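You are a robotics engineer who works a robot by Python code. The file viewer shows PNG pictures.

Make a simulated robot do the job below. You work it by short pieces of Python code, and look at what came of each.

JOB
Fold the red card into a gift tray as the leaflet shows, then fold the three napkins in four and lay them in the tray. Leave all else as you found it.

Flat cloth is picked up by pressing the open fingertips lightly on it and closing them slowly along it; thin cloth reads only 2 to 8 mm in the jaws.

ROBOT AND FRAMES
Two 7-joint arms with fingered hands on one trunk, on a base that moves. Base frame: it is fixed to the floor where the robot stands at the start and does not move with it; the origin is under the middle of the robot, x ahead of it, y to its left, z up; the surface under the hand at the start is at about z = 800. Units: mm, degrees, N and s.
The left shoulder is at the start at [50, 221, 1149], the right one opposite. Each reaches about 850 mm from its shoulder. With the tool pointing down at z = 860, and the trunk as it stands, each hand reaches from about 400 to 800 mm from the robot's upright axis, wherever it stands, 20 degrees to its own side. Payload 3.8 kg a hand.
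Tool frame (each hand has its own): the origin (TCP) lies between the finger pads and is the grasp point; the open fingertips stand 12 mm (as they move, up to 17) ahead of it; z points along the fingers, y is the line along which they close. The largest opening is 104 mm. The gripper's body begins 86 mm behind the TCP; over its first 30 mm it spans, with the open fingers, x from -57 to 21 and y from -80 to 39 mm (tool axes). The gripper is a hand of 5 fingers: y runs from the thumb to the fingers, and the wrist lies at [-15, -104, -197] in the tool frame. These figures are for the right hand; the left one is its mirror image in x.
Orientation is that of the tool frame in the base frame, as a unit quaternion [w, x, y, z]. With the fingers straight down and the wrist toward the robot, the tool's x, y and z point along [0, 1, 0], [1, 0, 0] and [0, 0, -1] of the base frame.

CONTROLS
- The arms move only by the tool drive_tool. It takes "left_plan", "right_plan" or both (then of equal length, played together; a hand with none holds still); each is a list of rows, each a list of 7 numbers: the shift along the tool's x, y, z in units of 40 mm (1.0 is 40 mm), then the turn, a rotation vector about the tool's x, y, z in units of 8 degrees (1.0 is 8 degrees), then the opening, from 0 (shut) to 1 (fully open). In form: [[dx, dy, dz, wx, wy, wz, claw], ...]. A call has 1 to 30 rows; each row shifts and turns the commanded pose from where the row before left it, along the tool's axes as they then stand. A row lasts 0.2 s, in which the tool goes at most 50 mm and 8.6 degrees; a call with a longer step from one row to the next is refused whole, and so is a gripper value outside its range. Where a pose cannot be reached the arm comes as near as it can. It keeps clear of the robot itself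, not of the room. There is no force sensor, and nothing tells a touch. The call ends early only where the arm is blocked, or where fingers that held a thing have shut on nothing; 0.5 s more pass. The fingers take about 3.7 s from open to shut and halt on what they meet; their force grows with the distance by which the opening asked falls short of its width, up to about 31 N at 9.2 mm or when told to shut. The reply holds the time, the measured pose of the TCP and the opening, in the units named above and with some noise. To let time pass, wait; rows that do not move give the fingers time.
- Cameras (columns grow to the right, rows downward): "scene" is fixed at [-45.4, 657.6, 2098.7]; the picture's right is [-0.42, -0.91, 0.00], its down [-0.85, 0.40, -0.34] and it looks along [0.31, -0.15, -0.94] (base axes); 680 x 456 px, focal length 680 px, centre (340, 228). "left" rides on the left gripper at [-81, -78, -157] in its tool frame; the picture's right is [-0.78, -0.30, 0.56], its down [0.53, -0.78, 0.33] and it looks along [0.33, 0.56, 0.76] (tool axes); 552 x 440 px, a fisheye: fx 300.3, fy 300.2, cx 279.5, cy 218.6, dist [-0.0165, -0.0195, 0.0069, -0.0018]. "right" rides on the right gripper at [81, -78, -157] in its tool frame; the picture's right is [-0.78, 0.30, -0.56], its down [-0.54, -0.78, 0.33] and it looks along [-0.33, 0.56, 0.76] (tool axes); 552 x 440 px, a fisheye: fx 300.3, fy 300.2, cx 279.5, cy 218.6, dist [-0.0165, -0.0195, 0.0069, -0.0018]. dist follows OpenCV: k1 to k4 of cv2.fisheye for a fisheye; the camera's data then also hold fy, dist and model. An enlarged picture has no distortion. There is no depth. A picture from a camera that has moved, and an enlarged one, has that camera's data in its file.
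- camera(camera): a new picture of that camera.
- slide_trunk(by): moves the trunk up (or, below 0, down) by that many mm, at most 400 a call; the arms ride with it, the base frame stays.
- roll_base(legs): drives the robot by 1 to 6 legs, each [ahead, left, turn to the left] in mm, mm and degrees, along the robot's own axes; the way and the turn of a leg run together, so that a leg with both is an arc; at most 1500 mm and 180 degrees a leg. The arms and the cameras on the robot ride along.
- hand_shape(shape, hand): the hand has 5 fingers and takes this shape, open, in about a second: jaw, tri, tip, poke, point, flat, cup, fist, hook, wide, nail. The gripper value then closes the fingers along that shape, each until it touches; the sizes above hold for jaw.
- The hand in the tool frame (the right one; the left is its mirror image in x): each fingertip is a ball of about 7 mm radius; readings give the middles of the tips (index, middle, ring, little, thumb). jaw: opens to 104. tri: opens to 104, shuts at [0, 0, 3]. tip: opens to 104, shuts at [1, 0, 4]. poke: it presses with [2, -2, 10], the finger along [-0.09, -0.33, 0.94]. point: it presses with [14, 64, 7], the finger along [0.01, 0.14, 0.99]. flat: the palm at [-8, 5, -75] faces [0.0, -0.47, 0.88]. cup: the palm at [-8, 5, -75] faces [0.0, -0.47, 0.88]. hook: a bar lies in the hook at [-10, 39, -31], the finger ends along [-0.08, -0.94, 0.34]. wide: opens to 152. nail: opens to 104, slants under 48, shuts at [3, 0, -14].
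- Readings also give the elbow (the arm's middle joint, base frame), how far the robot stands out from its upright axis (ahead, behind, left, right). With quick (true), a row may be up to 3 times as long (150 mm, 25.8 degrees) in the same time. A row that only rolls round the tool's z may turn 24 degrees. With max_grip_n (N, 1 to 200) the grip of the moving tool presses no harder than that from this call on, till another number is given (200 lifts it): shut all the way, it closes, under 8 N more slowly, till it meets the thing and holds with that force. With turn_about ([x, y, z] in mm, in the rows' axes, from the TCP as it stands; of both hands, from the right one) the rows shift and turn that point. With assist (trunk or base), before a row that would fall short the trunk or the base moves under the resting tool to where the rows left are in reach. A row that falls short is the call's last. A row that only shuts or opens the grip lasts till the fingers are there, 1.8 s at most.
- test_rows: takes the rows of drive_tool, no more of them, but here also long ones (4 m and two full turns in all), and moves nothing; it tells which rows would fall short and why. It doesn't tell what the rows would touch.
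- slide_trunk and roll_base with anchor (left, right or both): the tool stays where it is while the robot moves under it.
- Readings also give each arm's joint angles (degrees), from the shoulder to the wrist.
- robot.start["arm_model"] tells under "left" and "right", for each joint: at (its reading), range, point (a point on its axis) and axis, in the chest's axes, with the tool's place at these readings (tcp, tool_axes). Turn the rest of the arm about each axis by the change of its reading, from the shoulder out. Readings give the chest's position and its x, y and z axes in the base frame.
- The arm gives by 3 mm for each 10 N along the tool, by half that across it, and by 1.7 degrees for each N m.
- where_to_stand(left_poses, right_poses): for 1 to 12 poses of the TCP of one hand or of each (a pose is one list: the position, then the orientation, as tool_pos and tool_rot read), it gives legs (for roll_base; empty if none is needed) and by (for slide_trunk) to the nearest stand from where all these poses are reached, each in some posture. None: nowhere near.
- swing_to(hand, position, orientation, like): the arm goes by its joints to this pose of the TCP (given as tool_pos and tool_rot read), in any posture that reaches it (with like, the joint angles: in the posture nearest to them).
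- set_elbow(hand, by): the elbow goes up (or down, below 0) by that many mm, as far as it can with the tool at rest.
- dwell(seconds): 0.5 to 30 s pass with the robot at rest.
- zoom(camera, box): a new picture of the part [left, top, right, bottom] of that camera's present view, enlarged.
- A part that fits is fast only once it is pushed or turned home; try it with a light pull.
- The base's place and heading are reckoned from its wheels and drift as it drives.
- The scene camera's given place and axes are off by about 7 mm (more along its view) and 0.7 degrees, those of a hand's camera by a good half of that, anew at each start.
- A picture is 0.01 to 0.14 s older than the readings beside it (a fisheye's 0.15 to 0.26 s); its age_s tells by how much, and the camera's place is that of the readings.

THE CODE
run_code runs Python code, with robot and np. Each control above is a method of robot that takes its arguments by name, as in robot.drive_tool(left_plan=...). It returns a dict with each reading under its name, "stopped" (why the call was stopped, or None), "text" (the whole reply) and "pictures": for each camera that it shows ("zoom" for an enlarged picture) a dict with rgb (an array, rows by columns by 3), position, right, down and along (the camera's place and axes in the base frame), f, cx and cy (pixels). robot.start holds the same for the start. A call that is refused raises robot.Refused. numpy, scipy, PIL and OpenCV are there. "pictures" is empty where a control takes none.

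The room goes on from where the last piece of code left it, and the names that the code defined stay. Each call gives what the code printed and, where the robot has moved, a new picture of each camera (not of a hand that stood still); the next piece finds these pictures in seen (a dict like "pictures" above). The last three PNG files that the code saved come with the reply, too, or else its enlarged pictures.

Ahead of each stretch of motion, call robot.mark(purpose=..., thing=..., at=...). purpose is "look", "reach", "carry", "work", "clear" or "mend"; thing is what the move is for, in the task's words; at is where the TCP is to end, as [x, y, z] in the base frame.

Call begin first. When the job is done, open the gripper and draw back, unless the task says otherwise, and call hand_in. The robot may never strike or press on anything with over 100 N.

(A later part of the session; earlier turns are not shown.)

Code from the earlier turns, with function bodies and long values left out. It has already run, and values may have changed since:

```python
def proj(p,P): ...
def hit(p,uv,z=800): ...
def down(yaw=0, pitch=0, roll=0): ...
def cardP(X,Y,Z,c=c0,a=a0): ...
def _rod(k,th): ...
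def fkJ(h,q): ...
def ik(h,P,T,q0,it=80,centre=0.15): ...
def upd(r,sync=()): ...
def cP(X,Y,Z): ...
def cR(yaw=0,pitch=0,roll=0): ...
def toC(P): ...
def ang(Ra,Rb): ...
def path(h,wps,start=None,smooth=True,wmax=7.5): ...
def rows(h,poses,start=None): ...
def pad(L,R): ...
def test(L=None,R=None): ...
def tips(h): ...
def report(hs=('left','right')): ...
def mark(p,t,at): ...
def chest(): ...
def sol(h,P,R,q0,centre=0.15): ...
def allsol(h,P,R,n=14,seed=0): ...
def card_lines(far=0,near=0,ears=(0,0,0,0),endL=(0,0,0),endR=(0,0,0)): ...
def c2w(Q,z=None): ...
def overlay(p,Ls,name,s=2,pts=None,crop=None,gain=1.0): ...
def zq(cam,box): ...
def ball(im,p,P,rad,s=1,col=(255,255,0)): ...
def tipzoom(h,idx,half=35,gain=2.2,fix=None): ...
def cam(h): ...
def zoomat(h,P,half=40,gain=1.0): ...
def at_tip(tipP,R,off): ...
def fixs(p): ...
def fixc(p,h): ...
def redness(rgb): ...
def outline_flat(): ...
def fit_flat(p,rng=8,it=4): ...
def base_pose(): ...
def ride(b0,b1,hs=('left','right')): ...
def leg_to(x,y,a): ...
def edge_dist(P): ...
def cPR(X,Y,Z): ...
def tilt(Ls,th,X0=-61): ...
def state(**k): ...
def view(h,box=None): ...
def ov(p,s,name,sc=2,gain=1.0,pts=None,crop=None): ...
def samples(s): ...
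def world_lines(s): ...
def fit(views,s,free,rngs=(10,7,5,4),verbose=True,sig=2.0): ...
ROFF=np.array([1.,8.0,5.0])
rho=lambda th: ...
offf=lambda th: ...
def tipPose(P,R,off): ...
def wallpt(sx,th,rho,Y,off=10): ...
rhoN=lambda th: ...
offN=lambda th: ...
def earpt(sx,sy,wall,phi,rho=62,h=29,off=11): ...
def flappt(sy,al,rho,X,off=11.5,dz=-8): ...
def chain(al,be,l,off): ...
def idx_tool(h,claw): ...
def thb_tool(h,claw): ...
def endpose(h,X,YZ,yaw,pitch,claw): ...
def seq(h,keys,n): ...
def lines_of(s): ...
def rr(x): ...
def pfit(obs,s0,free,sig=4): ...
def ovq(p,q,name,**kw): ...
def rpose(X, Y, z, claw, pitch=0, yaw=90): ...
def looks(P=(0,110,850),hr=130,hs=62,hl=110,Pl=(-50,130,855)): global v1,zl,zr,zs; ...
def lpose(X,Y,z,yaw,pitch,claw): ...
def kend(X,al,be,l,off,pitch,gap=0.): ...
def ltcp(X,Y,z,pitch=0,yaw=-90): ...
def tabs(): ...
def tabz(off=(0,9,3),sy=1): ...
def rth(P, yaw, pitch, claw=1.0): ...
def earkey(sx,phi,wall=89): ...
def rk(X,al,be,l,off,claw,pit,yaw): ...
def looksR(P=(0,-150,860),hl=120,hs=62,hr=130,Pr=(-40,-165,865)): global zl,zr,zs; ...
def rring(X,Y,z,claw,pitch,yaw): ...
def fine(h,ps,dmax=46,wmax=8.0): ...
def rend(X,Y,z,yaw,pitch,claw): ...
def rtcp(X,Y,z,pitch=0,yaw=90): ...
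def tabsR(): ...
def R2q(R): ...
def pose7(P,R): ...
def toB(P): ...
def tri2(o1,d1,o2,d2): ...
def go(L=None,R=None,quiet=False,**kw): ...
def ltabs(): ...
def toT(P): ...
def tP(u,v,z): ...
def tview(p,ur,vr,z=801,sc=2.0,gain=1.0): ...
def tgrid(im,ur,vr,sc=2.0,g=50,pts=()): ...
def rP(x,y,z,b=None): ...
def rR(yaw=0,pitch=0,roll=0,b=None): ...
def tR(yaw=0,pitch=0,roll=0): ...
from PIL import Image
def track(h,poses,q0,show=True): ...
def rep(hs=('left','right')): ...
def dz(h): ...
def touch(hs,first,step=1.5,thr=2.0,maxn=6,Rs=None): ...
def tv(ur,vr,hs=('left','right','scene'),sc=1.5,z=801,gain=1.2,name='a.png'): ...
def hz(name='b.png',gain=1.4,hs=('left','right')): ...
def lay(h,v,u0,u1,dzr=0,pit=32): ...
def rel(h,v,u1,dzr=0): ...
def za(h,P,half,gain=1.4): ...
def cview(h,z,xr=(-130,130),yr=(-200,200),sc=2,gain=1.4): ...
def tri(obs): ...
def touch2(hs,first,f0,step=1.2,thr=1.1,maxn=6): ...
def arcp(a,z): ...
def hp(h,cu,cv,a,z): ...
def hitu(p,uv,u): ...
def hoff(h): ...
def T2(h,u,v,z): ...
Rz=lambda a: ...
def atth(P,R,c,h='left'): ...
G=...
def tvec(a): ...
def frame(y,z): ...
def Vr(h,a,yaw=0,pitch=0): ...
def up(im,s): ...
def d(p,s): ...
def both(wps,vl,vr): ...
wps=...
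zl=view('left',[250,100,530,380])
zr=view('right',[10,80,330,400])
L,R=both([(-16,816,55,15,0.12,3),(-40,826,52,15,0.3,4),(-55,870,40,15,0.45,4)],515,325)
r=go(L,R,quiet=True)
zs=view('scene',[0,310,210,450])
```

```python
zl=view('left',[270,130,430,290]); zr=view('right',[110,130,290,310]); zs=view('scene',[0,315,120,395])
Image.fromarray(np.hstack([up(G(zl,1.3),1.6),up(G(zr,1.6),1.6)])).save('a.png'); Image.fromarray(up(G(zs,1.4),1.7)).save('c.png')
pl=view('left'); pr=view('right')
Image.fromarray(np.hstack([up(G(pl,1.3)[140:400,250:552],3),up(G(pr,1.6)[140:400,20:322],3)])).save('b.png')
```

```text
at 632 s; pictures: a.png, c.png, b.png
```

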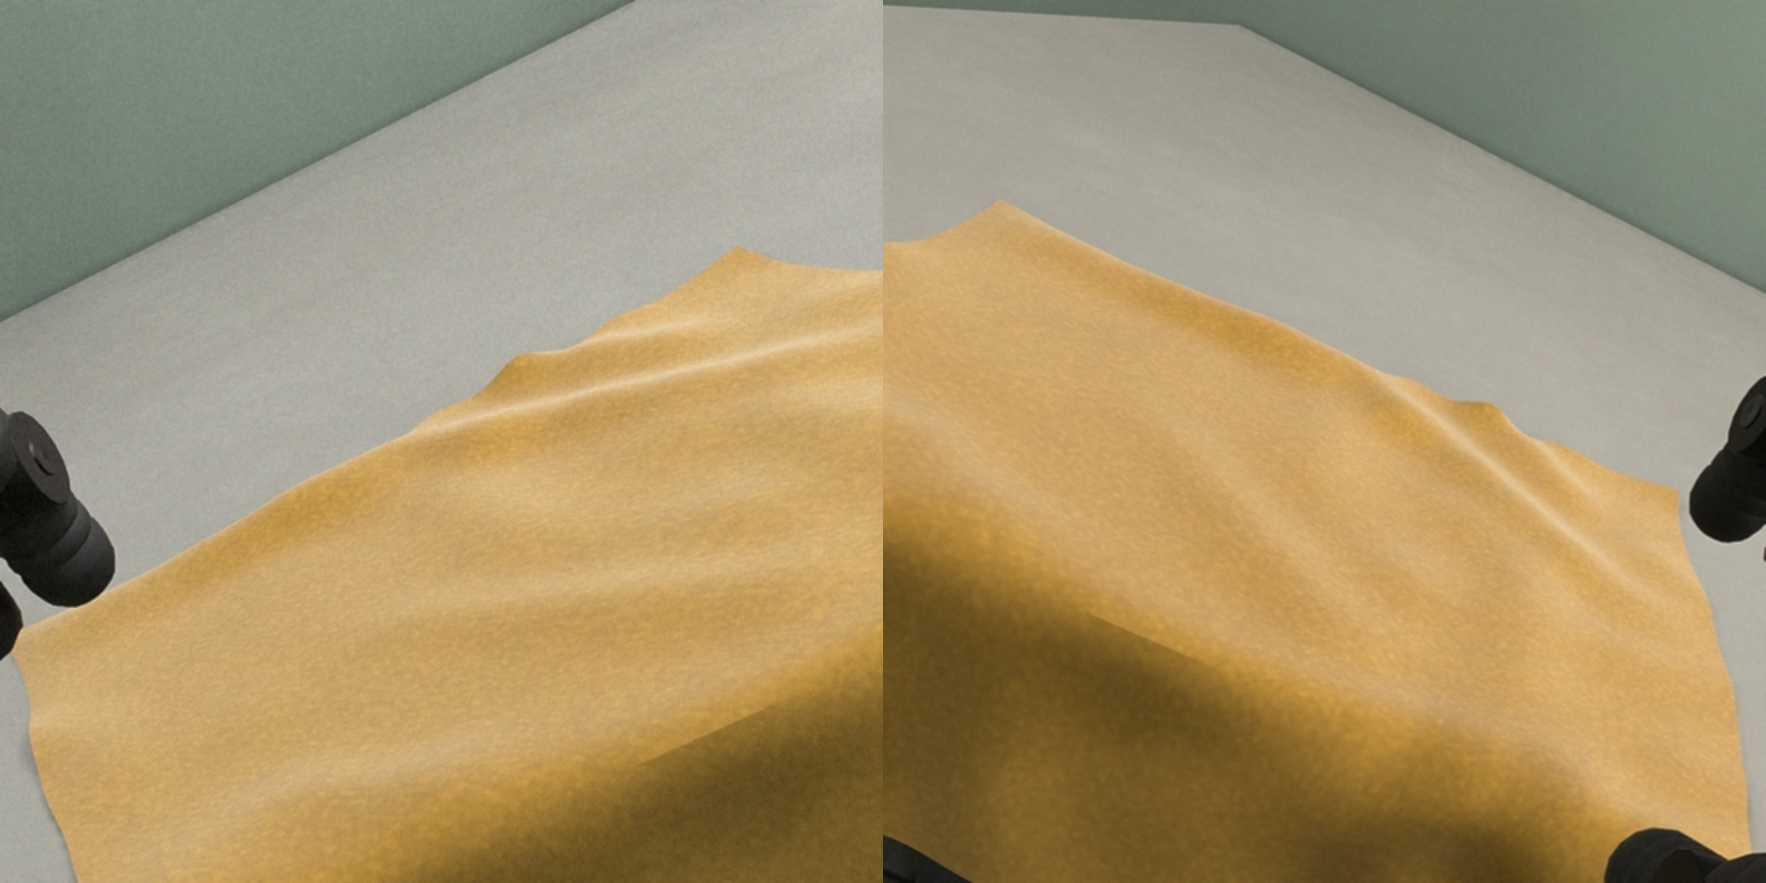

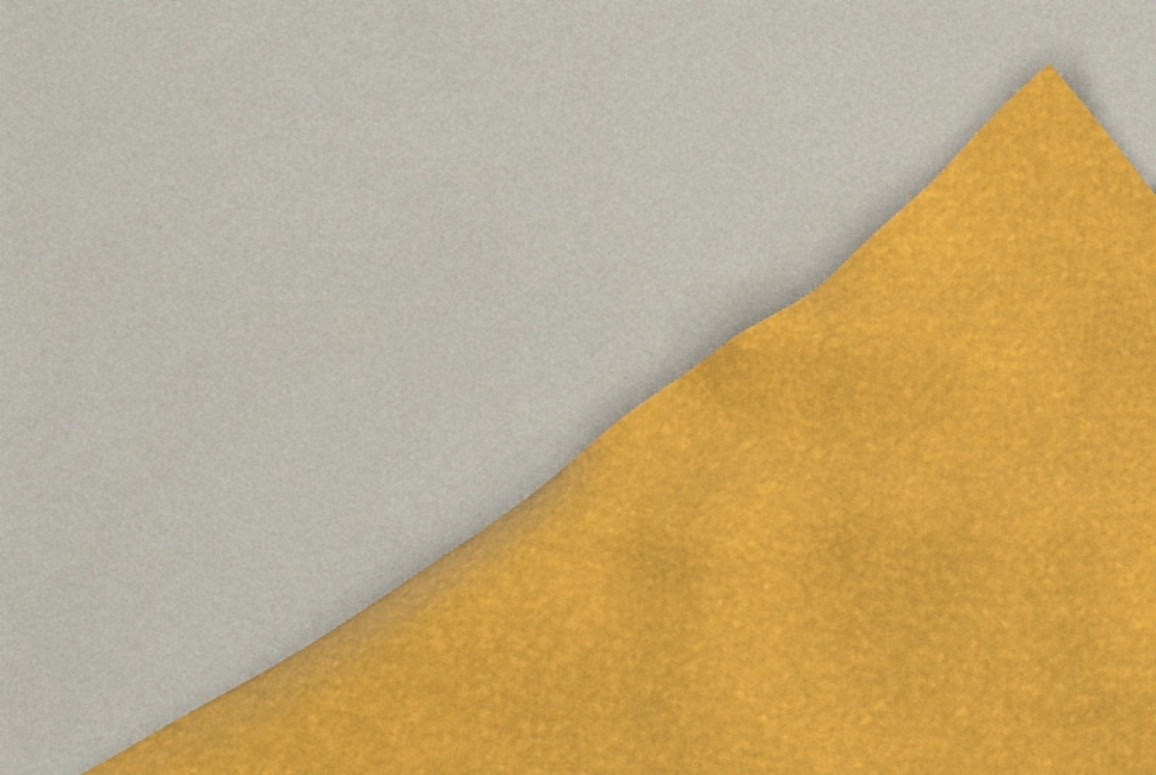

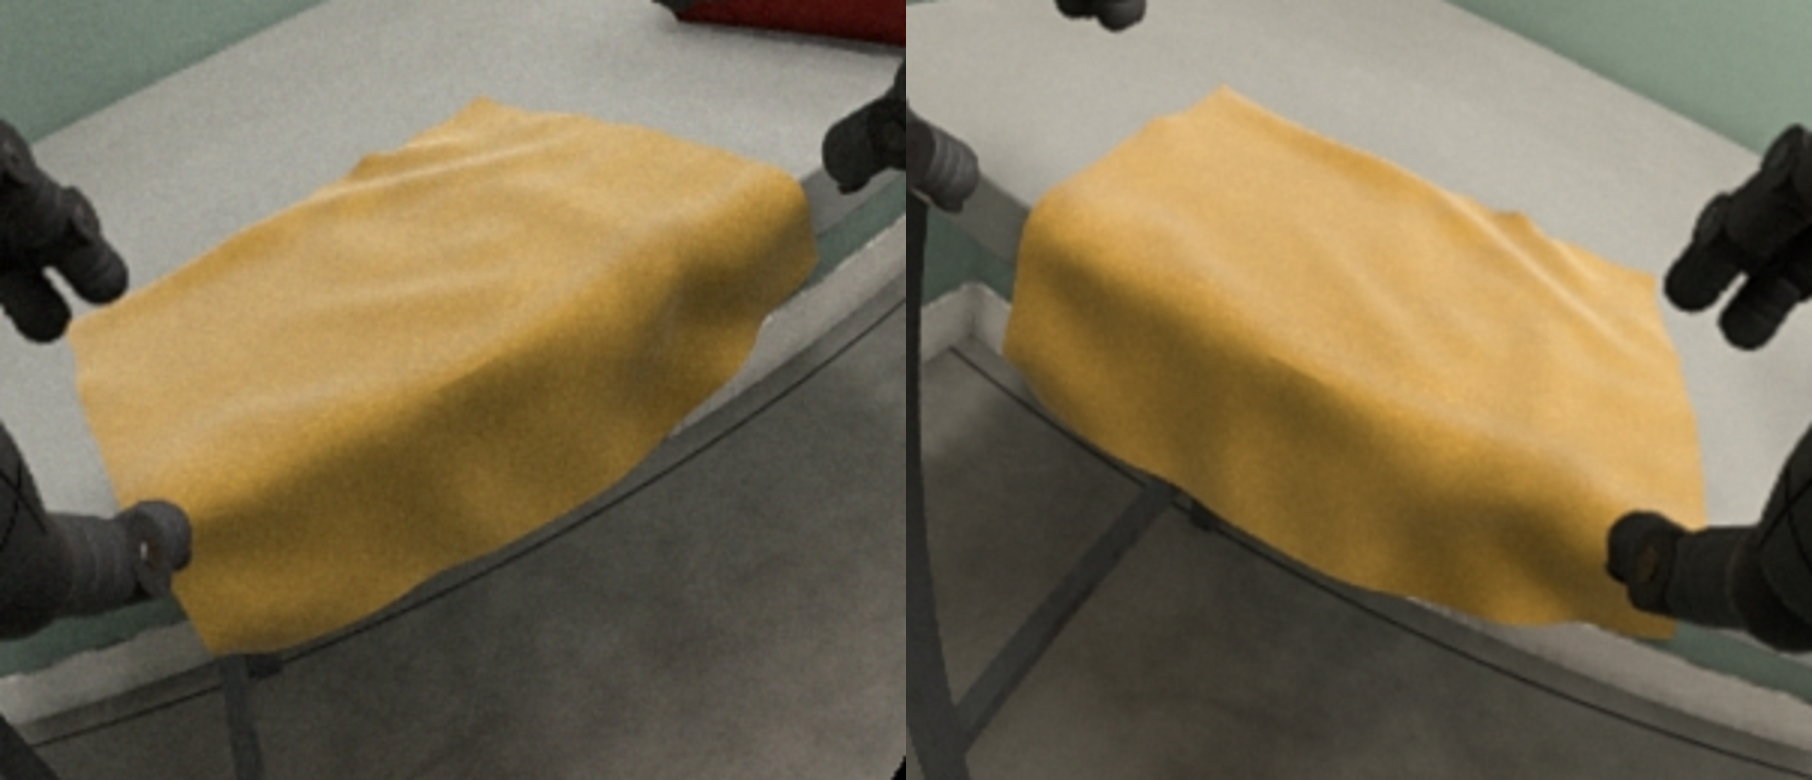

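```python
def LL(x,y): return (250+x/3,140+y/3)
def RRp(x,y): return (20+(x-906)/3,140+y/3)
for nm,l,rr in [('A',(217,652),(1003,352)),('D',(817,260),(1675,637)),('C',(70,322),(1225,86)),('B',(480,97),(1655,275))]:
    X,e=tri([(pl,LL(*l)),(pr,RRp(*rr))]); print(nm,toT(X),e)
print('B scene',toT(hit(zs,d((1048,64),1.7),803)))
print(base_pose(), toT(np.r_[base_pose()[:2],0]))
```

```text
A [ -6.4 533.1 743. ] [0.1, 0.1]
D [ -1.5 279.2 764. ] [1.8, 1.8]
C [197.6 563.  795.9] [0.5, 0.5]
B [225.9 312.6 798.1] [2.5, 2.5]
B scene [205.7 320.1 803. ]
[-254.6  937.     8.8] [-440.3  404.9    0. ]
at 632 s; pictures: none, as the robot has not moved
```

```python
R0=tR(3,0.3); R1=tR(-2.7,0.3)
L=path('left',[(tP(20,480,875),tR(3,20),0.55,30,3),(tP(95,445,840),R0,0.65,30,3),(tP(110,440,818),R0,0.65,15,2),(tP(110,440,807.8),R0,0.65,5,2),(tP(110,440,807.8),R0,0.65,5,1)])
mark('reach','yellow napkin',L[-1][0]); 
t=test(L)
if 'every row' in t['text']:
    r=go(L,quiet=True); print(r['stopped']); rep(('left',))
    L=path('left',[(tP(142.5,432,807.8),R1,0.65,7),(tP(142.5,432,807.8),R1,0.65,7,1),(tP(141,432,822),R1,0.65,7,2),(tP(90,470,870),tR(0,18),0.55,30,3)])
    mark('work','yellow napkin, slide it to the edge',tP(142.5,432,807.8))
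    r=go(L,quiet=True); print(r['stopped']); rep(('left',))
    tv((-80,300),(230,630),sc=1.5)
```

```text
test 13 rows: every row is in reach
left fingertips at the last pose, as now bent (base frame): [[317.0, 1047.0, 803.0], [313.0, 1064.0, 803.0], [274.0, 1073.0, 863.0], [271.0, 1083.0, 869.0], [255.0, 1043.0, 804.0]]
None
left T [111.6 438.9 812. ] meas-cmd [ 1.8 -0.9  4.2] rot 0.3 grip 68.2 tips z [808.8, 807.8, 868.1, 873.2, 808.2] q [34, 10, -45, 84, 1, -73, 48]
None
left T [ 90.5 469.3 869.7] meas-cmd [ 0.6 -0.6 -0.3] rot 0.3 grip 54.2 tips z [876.8, 876.8, 919.6, 925.3, 857.3] q [24, 22, -45, 106, -11, -68, 53]
at 637 s; pictures: scene, left, a.png
```

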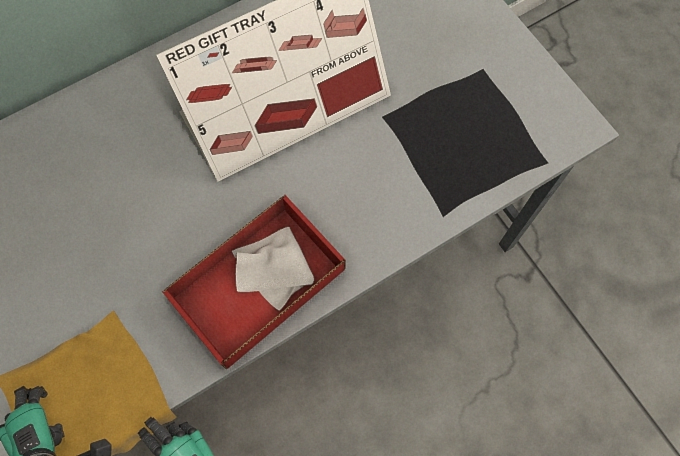

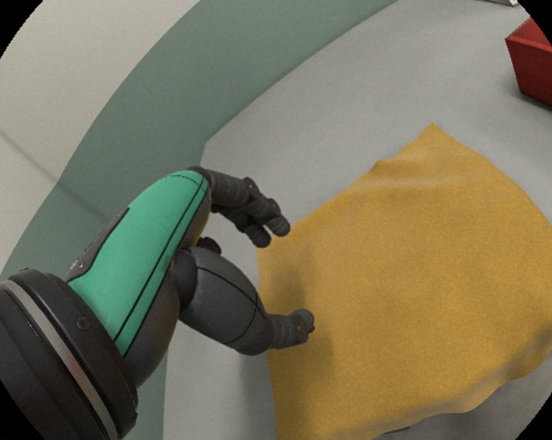

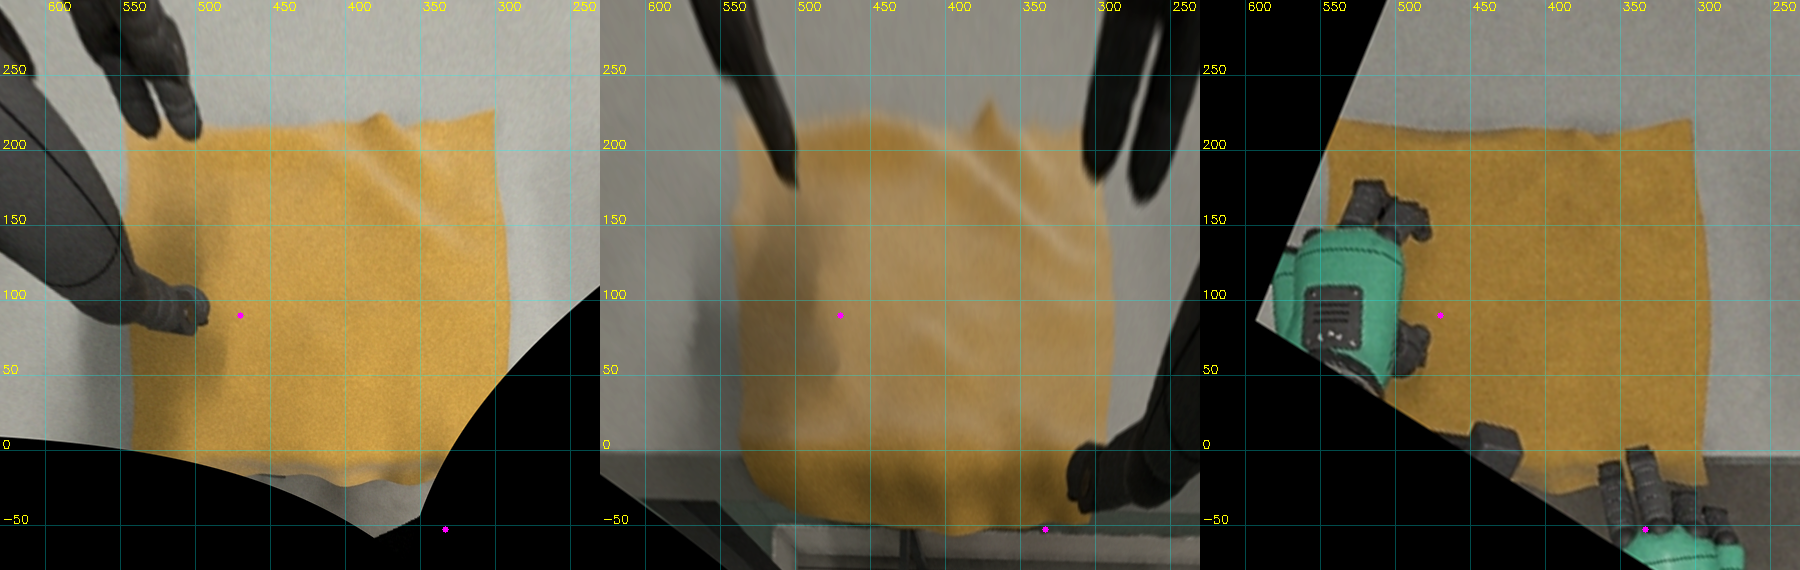

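```python
vl,vr=521,316
L=path('left',[(T2('left',-5,505,868),tR(0,38),0.45,32,3),(T2('left',-50,vl,838),tR(0,52),0.4,25,2),(T2('left',-55,vl,810),tR(0,55),0.4,15,2)])
R=path('right',[(T2('right',-56,vr,845),tR(0,50),0.42,32,4),(T2('right',-55,vr,810),tR(0,55),0.4,15,3)])
mark('reach','yellow napkin, near corners',L[-1][0])
t=test(L,R)
if 'every row' in t['text']:
    r=go(L,R,quiet=True); print(r['stopped']); rep()
    pl=view('left'); pr=view('right')
    Image.fromarray(np.hstack([up(G(pl,1.5)[140:400,250:552],3),up(G(pr,1.8)[140:400,20:322],3)])).save('b.png')
```

```text
test 9 rows: every row is in reach
left fingertips at the last pose, as now bent (base frame): [[135.0, 1100.0, 836.0], [133.0, 1118.0, 836.0], [59.0, 1124.0, 836.0], [51.0, 1134.0, 839.0], [94.0, 1104.0, 780.0]]
right fingertips at the last pose, as now bent (base frame): [[159.0, 925.0, 836.0], [162.0, 907.0, 836.0], [94.0, 881.0, 840.0], [91.0, 869.0, 843.0], [125.0, 910.0, 787.0]]
None
left T [-54.7 520.2 810. ] meas-cmd [ 0.4 -0.7  0. ] rot 0.1 grip 41.3 tips z [831.1, 830.8, 835.6, 839.3, 785.7] q [-7, 37, -54, 107, -93, -60, 114]
right T [-52.8 325.3 813.6] meas-cmd [-0.   1.3 -0.9] rot 0.2 grip 41.3 tips z [834.1, 834.1, 840.0, 842.3, 788.1] q [-22, 17, -35, 105, -113, -43, 116]
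at 640 s; pictures: scene, right, left, b.png
```

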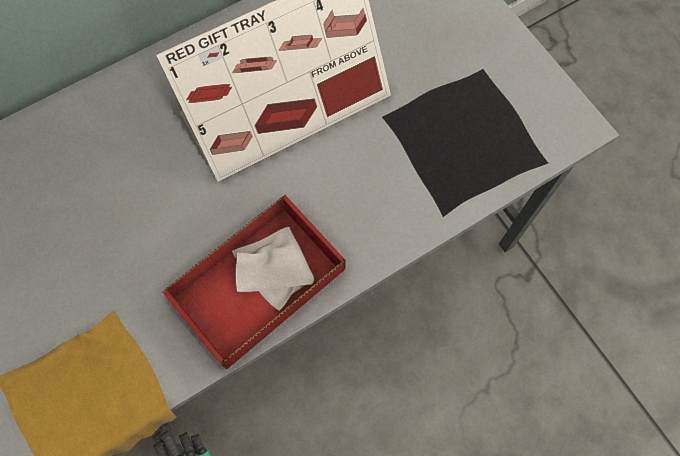

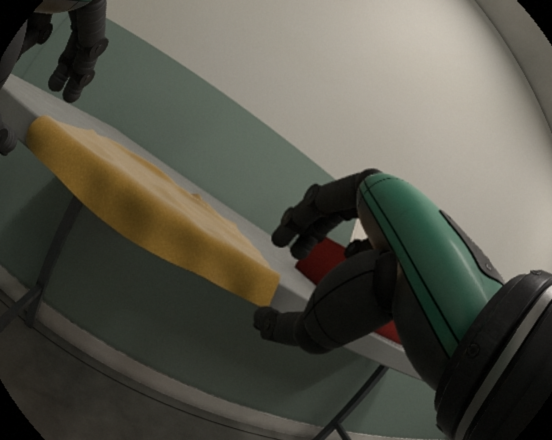

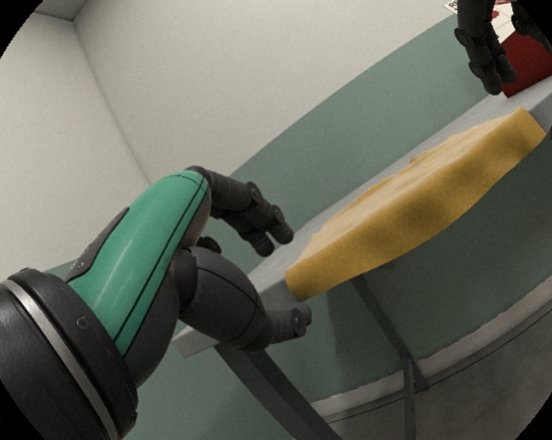

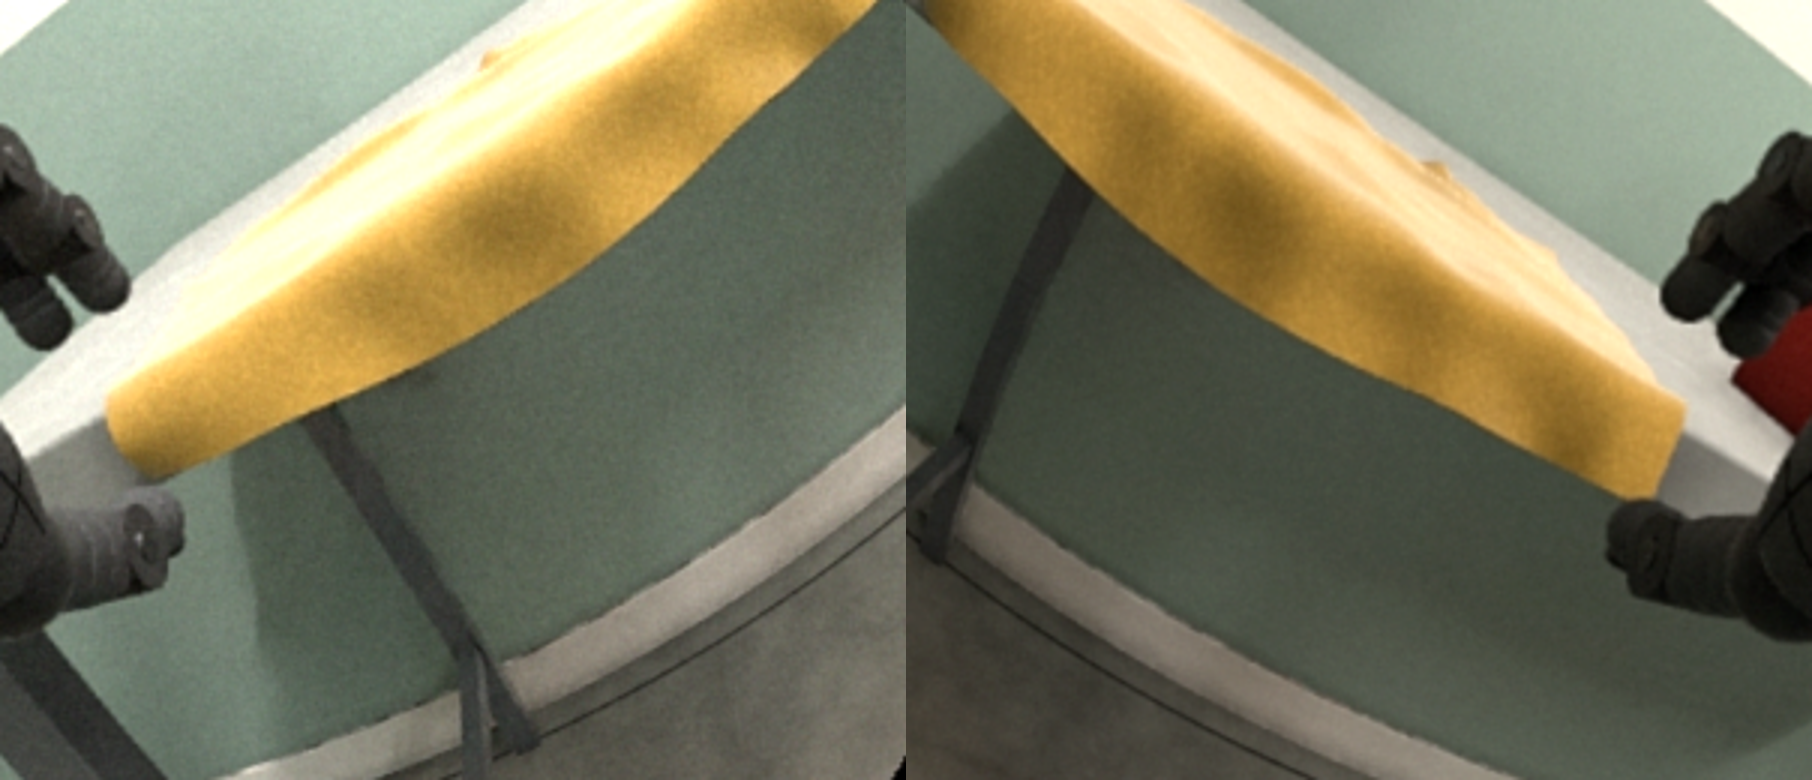

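```python
zl1=view('left',[260,240,360,340]); zr1=view('right',[0,90,100,190]); zl2=view('left',[460,70,552,162]); zr2=view('right',[210,240,310,340])
Image.fromarray(np.vstack([np.hstack([G(zl1,1.6),G(zr1,2)]),np.hstack([G(zl2,1.6),G(zr2,2)])])).save('a.png')
X,e=tri([(pl,LL(152,480)),(pr,(26,146))]); print('A',toT(X),e)
X,e=tri([(pl,(546,134)),(pr,RRp(1650,508))]); print('D',toT(X),e)
```

```text
A [ 96.1 592.  747.4] [1.0, 1.0]
D [  3.  282.8 771.9] [3.0, 3.0]
at 640 s; pictures: a.png
```

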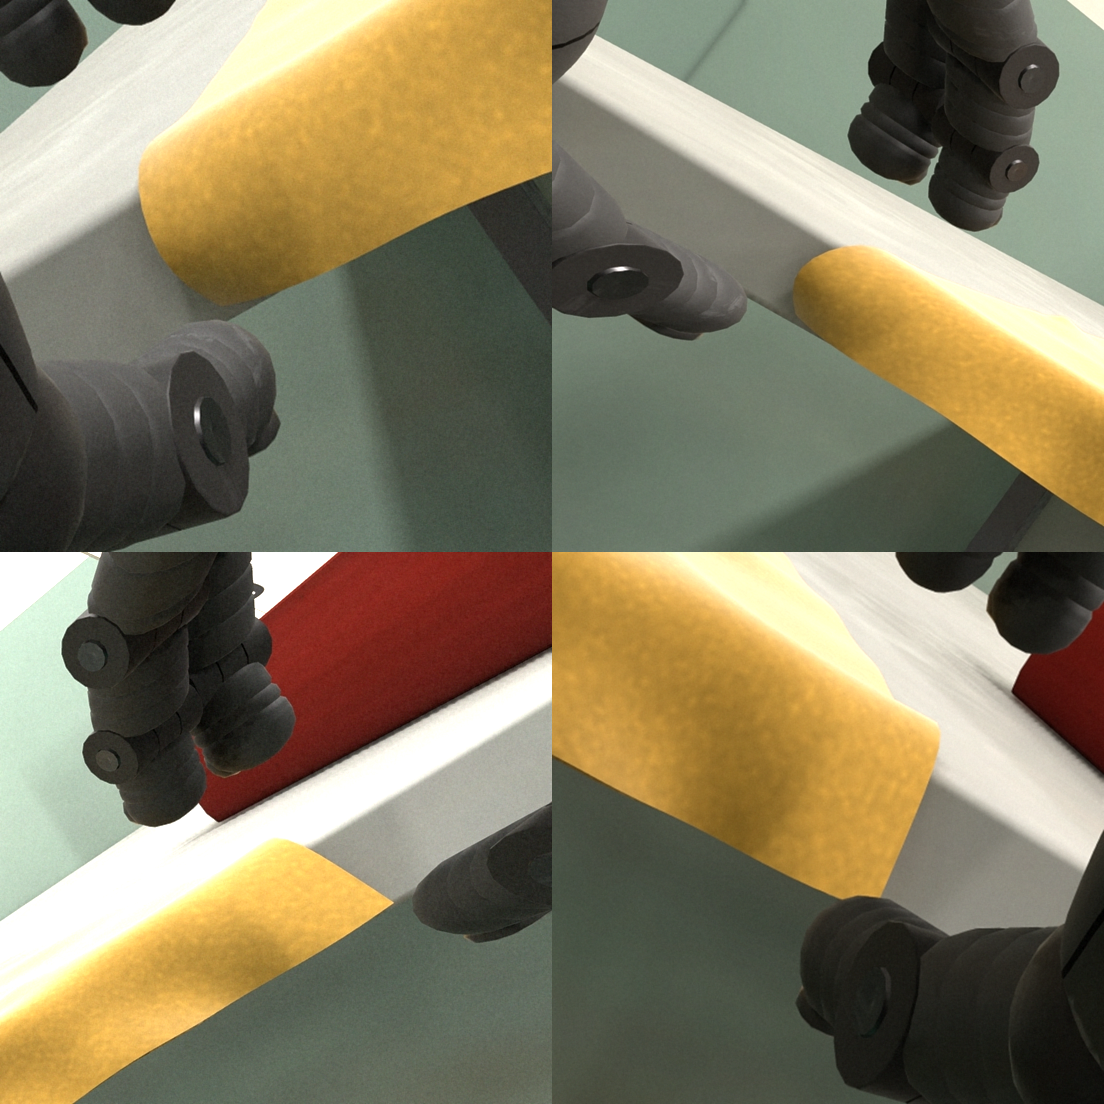

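```python
X,e=tri([(zl2,(393,903-552)),(zr2,(880-552,905-552))]); print('D',toT(X),e)
for uv in [(222,303),(290,285),(400,235),(140,185)]:
    print(uv,[toT(hitu(zl1,uv,u)).tolist() for u in (-3,-10,-17,-24)])
    print('    in right',[np.round(proj(zr1,hitu(zl1,uv,u))[0]+[552,0]).tolist() for u in (-3,-10,-17,-24)])
for uv in [(800-552,885-552),(700-552,830-552)]:
    print(uv,[toT(hitu(zr2,uv,u)).tolist() for u in (-3,-10,-17,-24,-30)])
    print('    in left',[np.round(proj(zl2,hitu(zr2,uv,u))[0]+[0,552]).tolist() for u in (-3,-10,-17,-24,-30)])
```

```text
D [  6.7 280.7 771.5] [2.0, 2.0]
(222, 303) [[-247.4, -19.9, 776.4], [-254.8, -22.2, 778.3], [-262.2, -24.4, 780.3], [-269.5, -26.5, 782.2]]
    in right [[2963.0, 1873.0], [3066.0, 1950.0], [3182.0, 2035.0], [3311.0, 2131.0]]
(290, 285) [[-249.1, -31.7, 773.6], [-256.4, -33.6, 775.7], [-263.7, -35.3, 777.7], [-271.1, -37.2, 779.7]]
    in right [[2974.0, 1890.0], [3076.0, 1966.0], [3189.0, 2050.0], [3316.0, 2145.0]]
(400, 235) [[-252.0, -51.8, 772.3], [-259.2, -53.1, 774.3], [-266.5, -54.2, 776.4], [-273.7, -55.5, 778.4]]
    in right [[3001.0, 1905.0], [3100.0, 1979.0], [3210.0, 2060.0], [3334.0, 2152.0]]
(140, 185) [[-247.3, -19.6, 800.1], [-254.7, -21.8, 801.3], [-262.1, -24.1, 802.5], [-269.5, -26.2, 803.7]]
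    in right [[3020.0, 1772.0], [3124.0, 1847.0], [3241.0, 1930.0], [3371.0, 2023.0]]
(248, 333) [[-282.2, -261.9, 768.7], [-288.7, -257.8, 770.8], [-295.2, -253.6, 772.9], [-301.7, -249.4, 775.0], [-307.2, -245.8, 776.7]]
    in left [[-1620.0, 1806.0], [-1588.0, 1793.0], [-1557.0, 1779.0], [-1527.0, 1767.0], [-1502.0, 1756.0]]
(148, 278) [[-279.4, -242.3, 768.8], [-286.0, -238.9, 770.9], [-292.5, -235.3, 773.0], [-299.1, -231.7, 775.1], [-304.7, -228.7, 776.8]]
    in left [[-1628.0, 1806.0], [-1595.0, 1792.0], [-1563.0, 1779.0], [-1531.0, 1766.0], [-1505.0, 1755.0]]
at 640 s; pictures: none, as the robot has not moved
```

```python
for uv in [(222,303),(290,285),(400,235),(140,185)]:
    print(uv,[hitu(zl1,uv,u).tolist() for u in (-3,-10,-17,-24)])
    print('    in right',[np.round(proj(zr1,tP(*hitu(zl1,uv,u)))[0]+[552,0]).tolist() for u in (-3,-10,-17,-24)])
for uv in [(880-552,905-552),(800-552,885-552),(700-552,830-552)]:
    print(uv,[hitu(zr2,uv,u).tolist() for u in (-3,-10,-17,-24,-30)])
    print('    in left',[np.round(proj(zl2,tP(*hitu(zr2,uv,u)))[0]+[0,552]).tolist() for u in (-3,-10,-17,-24,-30)])
print('table edge by left cam', hitu(zl1,(40,252),-3), hitu(zl1,(250,308),-3), 'by right', hitu(zr2,(1050-552,845-552),-3))
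print('thumbs',np.round(proj(zr1,tips('left'))+[552,0]),np.round(proj(zl2,tips('right')-ROFF)+[0,552]))
```

```text
(222, 303) [[-3.0, 544.0, 776.4], [-10.0, 540.7, 778.3], [-17.0, 537.5, 780.3], [-24.0, 534.3, 782.2]]
    in right [[764.0, 294.0], [760.0, 291.0], [754.0, 287.0], [748.0, 283.0]]
(290, 285) [[-3.0, 532.1, 773.6], [-10.0, 529.2, 775.7], [-17.0, 526.4, 777.7], [-24.0, 523.5, 779.7]]
    in right [[809.0, 330.0], [804.0, 327.0], [799.0, 323.0], [793.0, 320.0]]
(400, 235) [[-3.0, 511.8, 772.3], [-10.0, 509.5, 774.3], [-17.0, 507.3, 776.4], [-24.0, 505.0, 778.4]]
    in right [[886.0, 378.0], [882.0, 375.0], [877.0, 372.0], [872.0, 369.0]]
(140, 185) [[-3.0, 544.3, 800.1], [-10.0, 541.1, 801.3], [-17.0, 537.8, 802.5], [-24.0, 534.6, 803.7]]
    in right [[813.0, 224.0], [808.0, 220.0], [803.0, 217.0], [797.0, 213.0]]
(328, 353) [[-3.0, 285.5, 772.1], [-10.0, 289.1, 774.1], [-17.0, 292.7, 776.1], [-24.0, 296.4, 778.0], [-30.0, 299.5, 779.7]]
    in left [[412.0, 910.0], [418.0, 907.0], [424.0, 904.0], [431.0, 901.0], [437.0, 898.0]]
(248, 333) [[-3.0, 299.5, 768.7], [-10.0, 302.7, 770.8], [-17.0, 305.9, 772.9], [-24.0, 309.1, 775.0], [-30.0, 311.9, 776.7]]
    in left [[356.0, 955.0], [361.0, 952.0], [367.0, 949.0], [373.0, 946.0], [379.0, 944.0]]
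(148, 278) [[-3.0, 319.3, 768.8], [-10.0, 321.8, 770.9], [-17.0, 324.4, 773.0], [-24.0, 327.0, 775.1], [-30.0, 329.2, 776.8]]
    in left [[271.0, 1000.0], [276.0, 997.0], [281.0, 995.0], [287.0, 992.0], [293.0, 990.0]]
table edge by left cam [ -3.  566.9 799. ] [ -3.  540.3 773.5] by right [ -3.  265.  795.1]
thumbs [[ 937.  176.]
 [ 848.  118.]
 [ 268. -300.]
 [  18. -514.]
 [ 622.  265.]] [[ 197.  800.]
 [ 283.  744.]
 [ 929.  295.]
 [1211.   82.]
 [ 533.  898.]]
at 640 s; pictures: none, as the robot has not moved
```

```python
def both(wps,vl,vr):
    L=path('left',[(T2('left',u,vl,z),Vr('left',a,0,p),c,999,n) for u,z,p,a,c,n in wps])
    R=path('right',[(T2('right',u,vr,z),Vr('right',a,0,p),c,999,n) for u,z,p,a,c,n in wps])
    return L,R
vl,vr=519,316
L,R=both([(-30,793,55,0,0.5,3),(9,791.5,55,0,0.5,3),(7,798.5,55,0,0.5,2),(2,805.5,55,0,0.5,2),(-5.5,814,55,0,0.5,2),(-6,820,55,0,0.5,2)],vl,vr)
mark('reach','yellow napkin, near corners',L[-1][0])
r=go(L,R,quiet=True); print(r['stopped']); rep()
zl1=view('left',[240,220,360,340]); zr1=view('right',[0,90,130,220]); zl2=view('left',[422,90,552,220]); zr2=view('right',[200,220,320,340])
Image.fromarray(np.vstack([np.hstack([G(zl1,1.6),G(zr1,2)]),np.hstack([G(zl2,1.6),G(zr2,2)])])).save('a.png')
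```

```text
None
left T [ -5.5 518.1 820.1] meas-cmd [ 0.7 -0.8  0.1] rot 0.2 grip 50.0 tips z [845.2, 844.9, 845.8, 849.5, 790.3] q [-2, 34, -52, 104, -88, -55, 112]
right T [ -4.2 324.9 823.6] meas-cmd [-0.3  0.9 -0.9] rot 0.2 grip 51.1 tips z [848.1, 848.5, 850.0, 852.3, 793.9] q [-17, 13, -32, 103, -110, -37, 113]
at 643 s; pictures: scene, right, left, a.png
```

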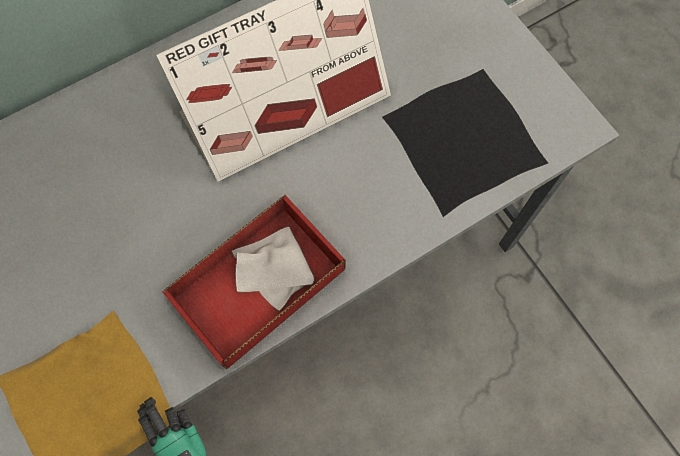

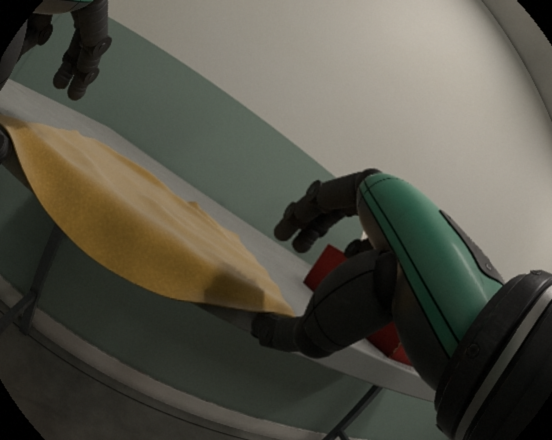

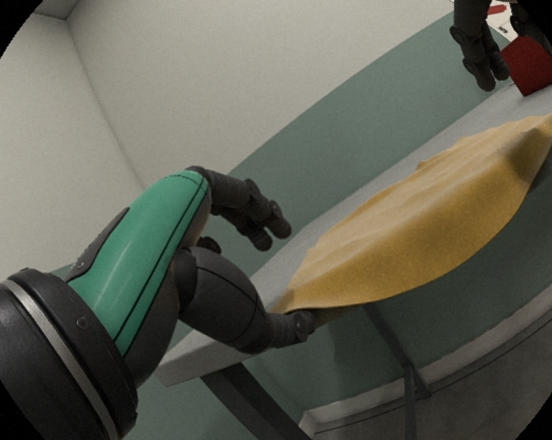

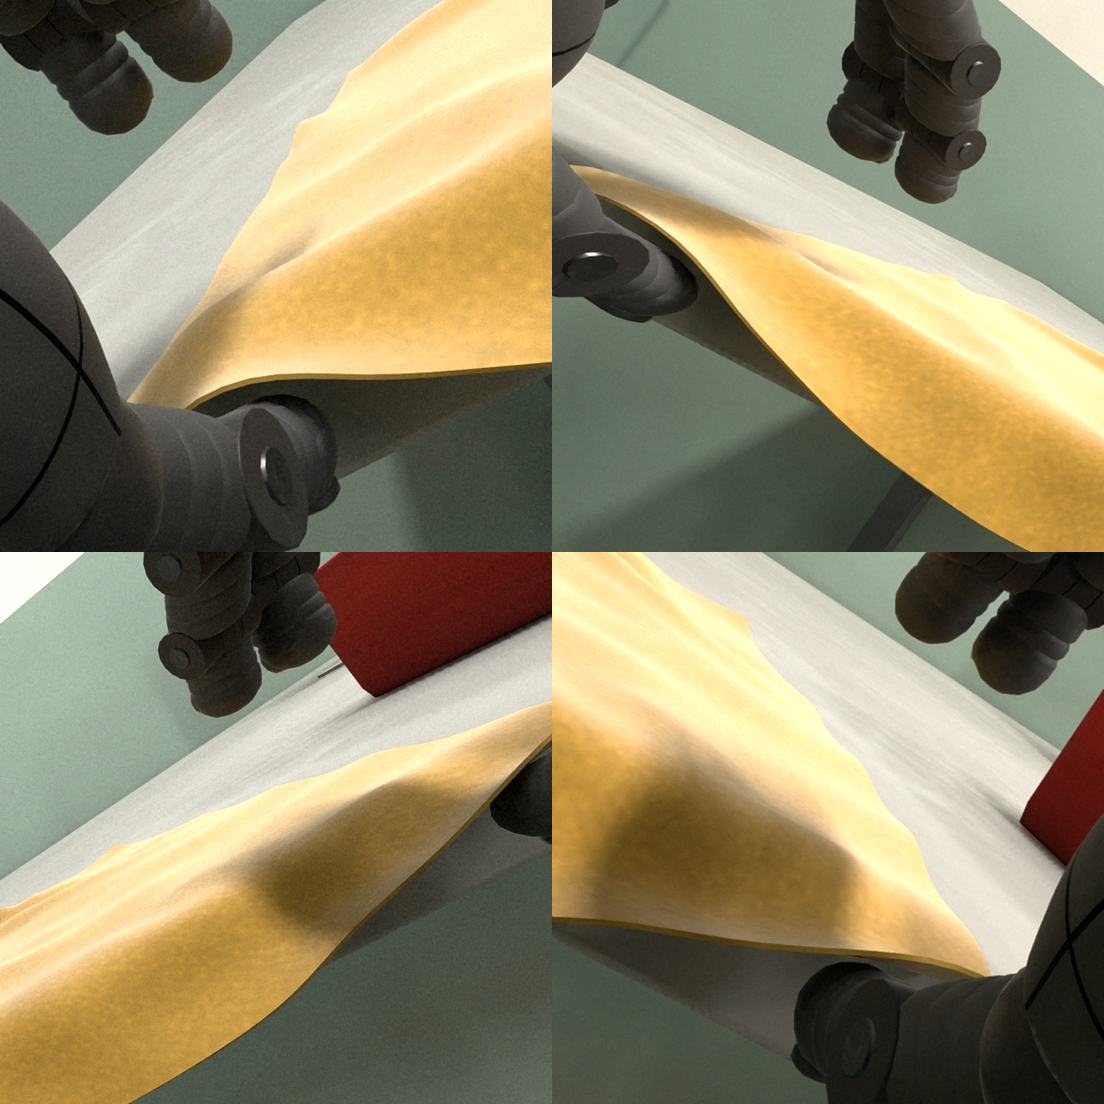

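```python
L,R=both([(-9,811,55,0,0.12,8),(-10,808,55,0,0.0,3),(-10,808,55,0,0.0,1)],vl,vr)
r=go(L,R,quiet=True,max_grip_n=15); print(r['stopped']); rep()
zl1=view('left',[240,220,360,340]); zr1=view('right',[0,90,130,220]); zl2=view('left',[422,90,552,220]); zr2=view('right',[200,220,320,340])
Image.fromarray(np.vstack([np.hstack([G(zl1,1.6),G(zr1,2)]),np.hstack([G(zl2,1.6),G(zr2,2)])])).save('b.png')
tv((-80,300),(230,630),hs=('scene',),sc=2)
```

```text
None
left T [ -9.6 517.7 808.7] meas-cmd [ 0.6 -1.3  0.7] rot 0.2 grip 3.1 tips z [811.6, 811.6, 839.6, 842.9, 805.0] q [-2, 34, -52, 102, -90, -56, 114]
right T [ -8.1 325.6 812.2] meas-cmd [-0.4  1.6 -0.3] rot 0.1 grip 3.5 tips z [815.0, 815.6, 842.7, 846.5, 804.8] q [-16, 14, -33, 101, -111, -39, 115]
at 646 s; pictures: scene, right, left, b.png, a.png
```

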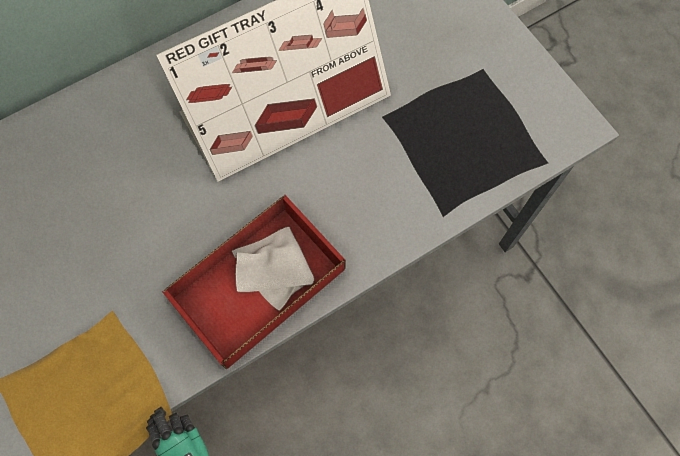

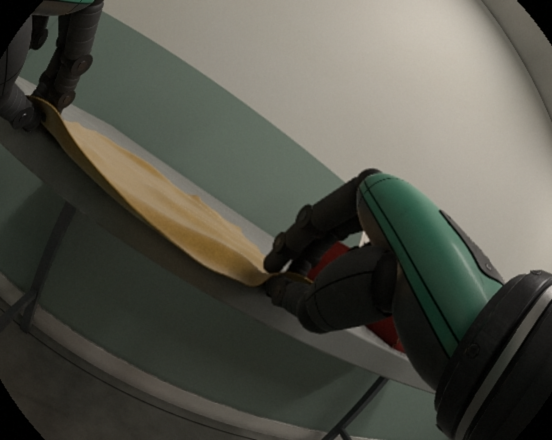

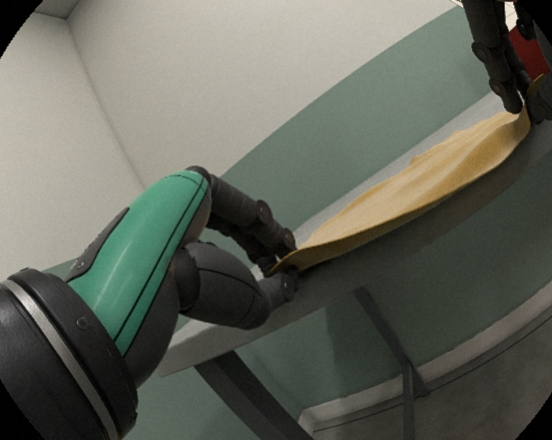

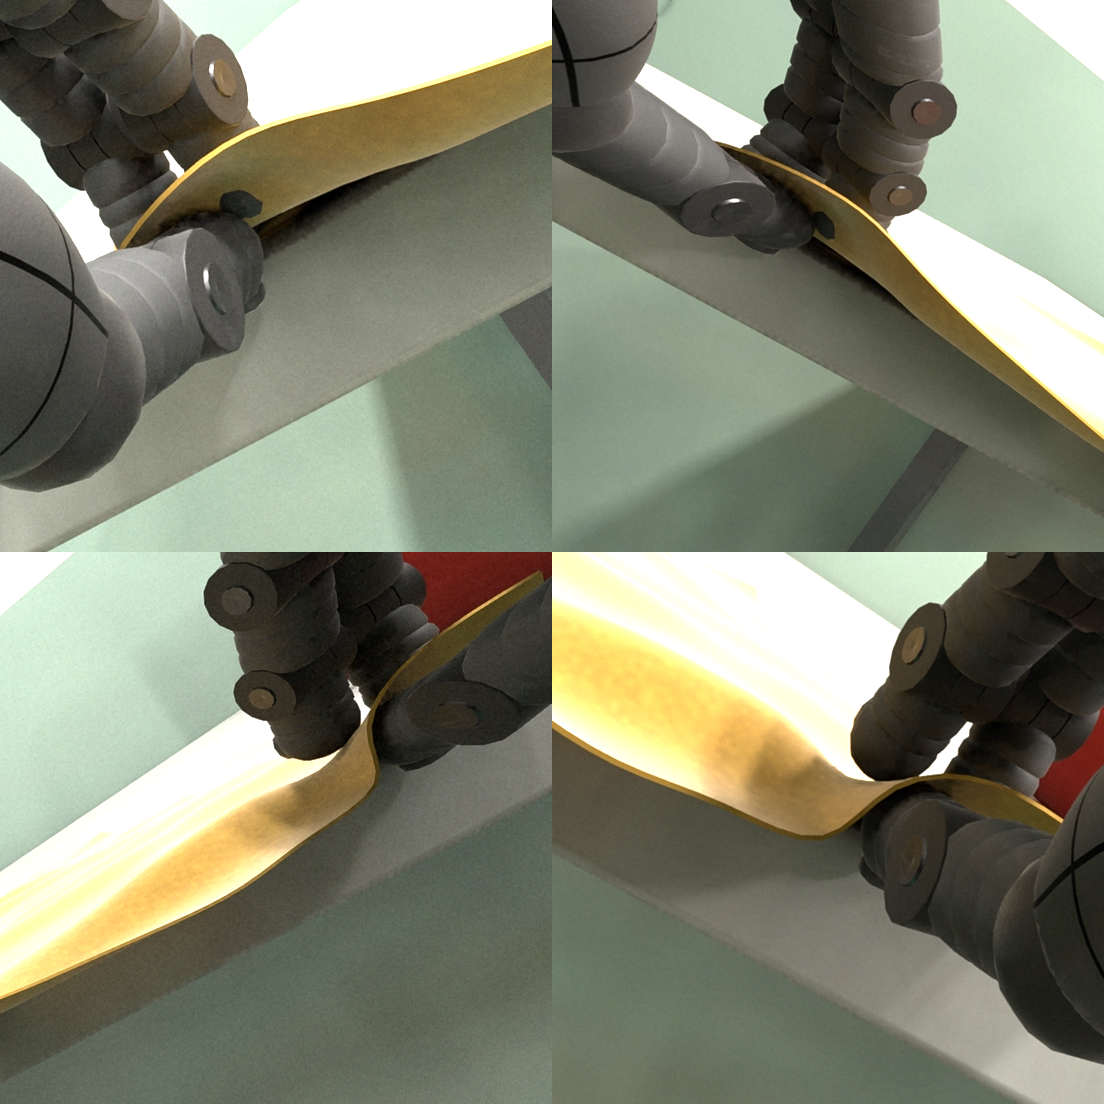

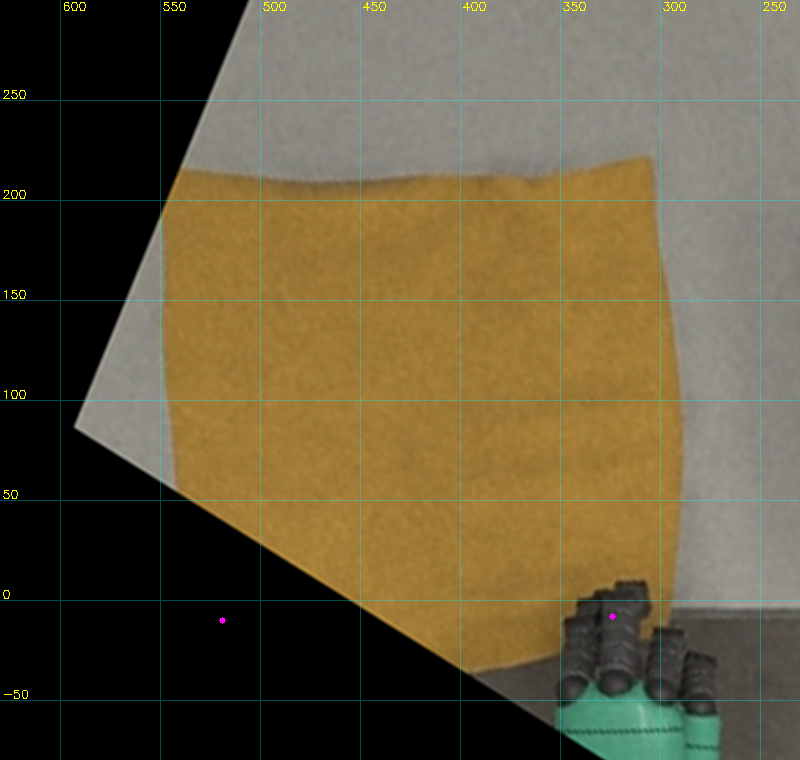

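```python
def overfold(h,U,v0,v1,a=0,H=900,yaw=0):
    k=(U+10)/225; kz=(H-808)/92
    pts=[(-3,828,50,2),(15,862,40,2),(55,895,24,3),(105,900,8,3),(150,880,2,2),(None,848,-3,2),(U,820,-7,3)]
    out=[]
    for i,(u,z,p,n) in enumerate(pts):
        uu=U-19*min(1,k*1.1) if u is None else (U if i==6 else -10+(u+10)*k); zz=z if i in(0,6) else 808+(z-808)*kz
        out.append((T2(h,uu,v0+(v1-v0)*min(1,(i+1)/6),max(zz,820)),Vr(h,a,yaw,p),0.0,999,n))
    return path(h,out)
UL,UR=196,203
L=overfold('left',UL,519,524); R=overfold('right',UR,316,323)
print(len(L),len(R)); t=test(L,R)
if 'every row' in t['text']:
    mark('work','yellow napkin, first fold',L[-1][0])
    r=go(L,R,quiet=True); print(r['stopped']); rep()
    tv((0,300),(230,630),sc=1.5,z=804)
```

```text
17 17
test 17 rows: every row is in reach
left fingertips at the last pose, as now bent (base frame): [[366.0, 1137.0, 815.0], [363.0, 1154.0, 815.0], [356.0, 1170.0, 882.0], [355.0, 1181.0, 887.0], [354.0, 1143.0, 819.0]]
right fingertips at the last pose, as now bent (base frame): [[400.0, 966.0, 819.0], [401.0, 948.0, 820.0], [399.0, 932.0, 888.0], [401.0, 921.0, 893.0], [387.0, 956.0, 823.0]]
None
left T [196.2 523.1 819.6] meas-cmd [ 0.3 -0.9 -0.4] rot 0.1 grip 2.1 tips z [814.5, 815.9, 886.3, 890.1, 818.7] q [50, 11, -40, 59, 20, -66, 28]
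right T [204.5 332.3 823.5] meas-cmd [-0.7  1.2 -1. ] rot 0.3 grip 2.4 tips z [819.6, 820.1, 889.0, 894.3, 822.6] q [52, 5, -38, 54, 16, -66, 30]
at 650 s; pictures: scene, right, left, a.png
```

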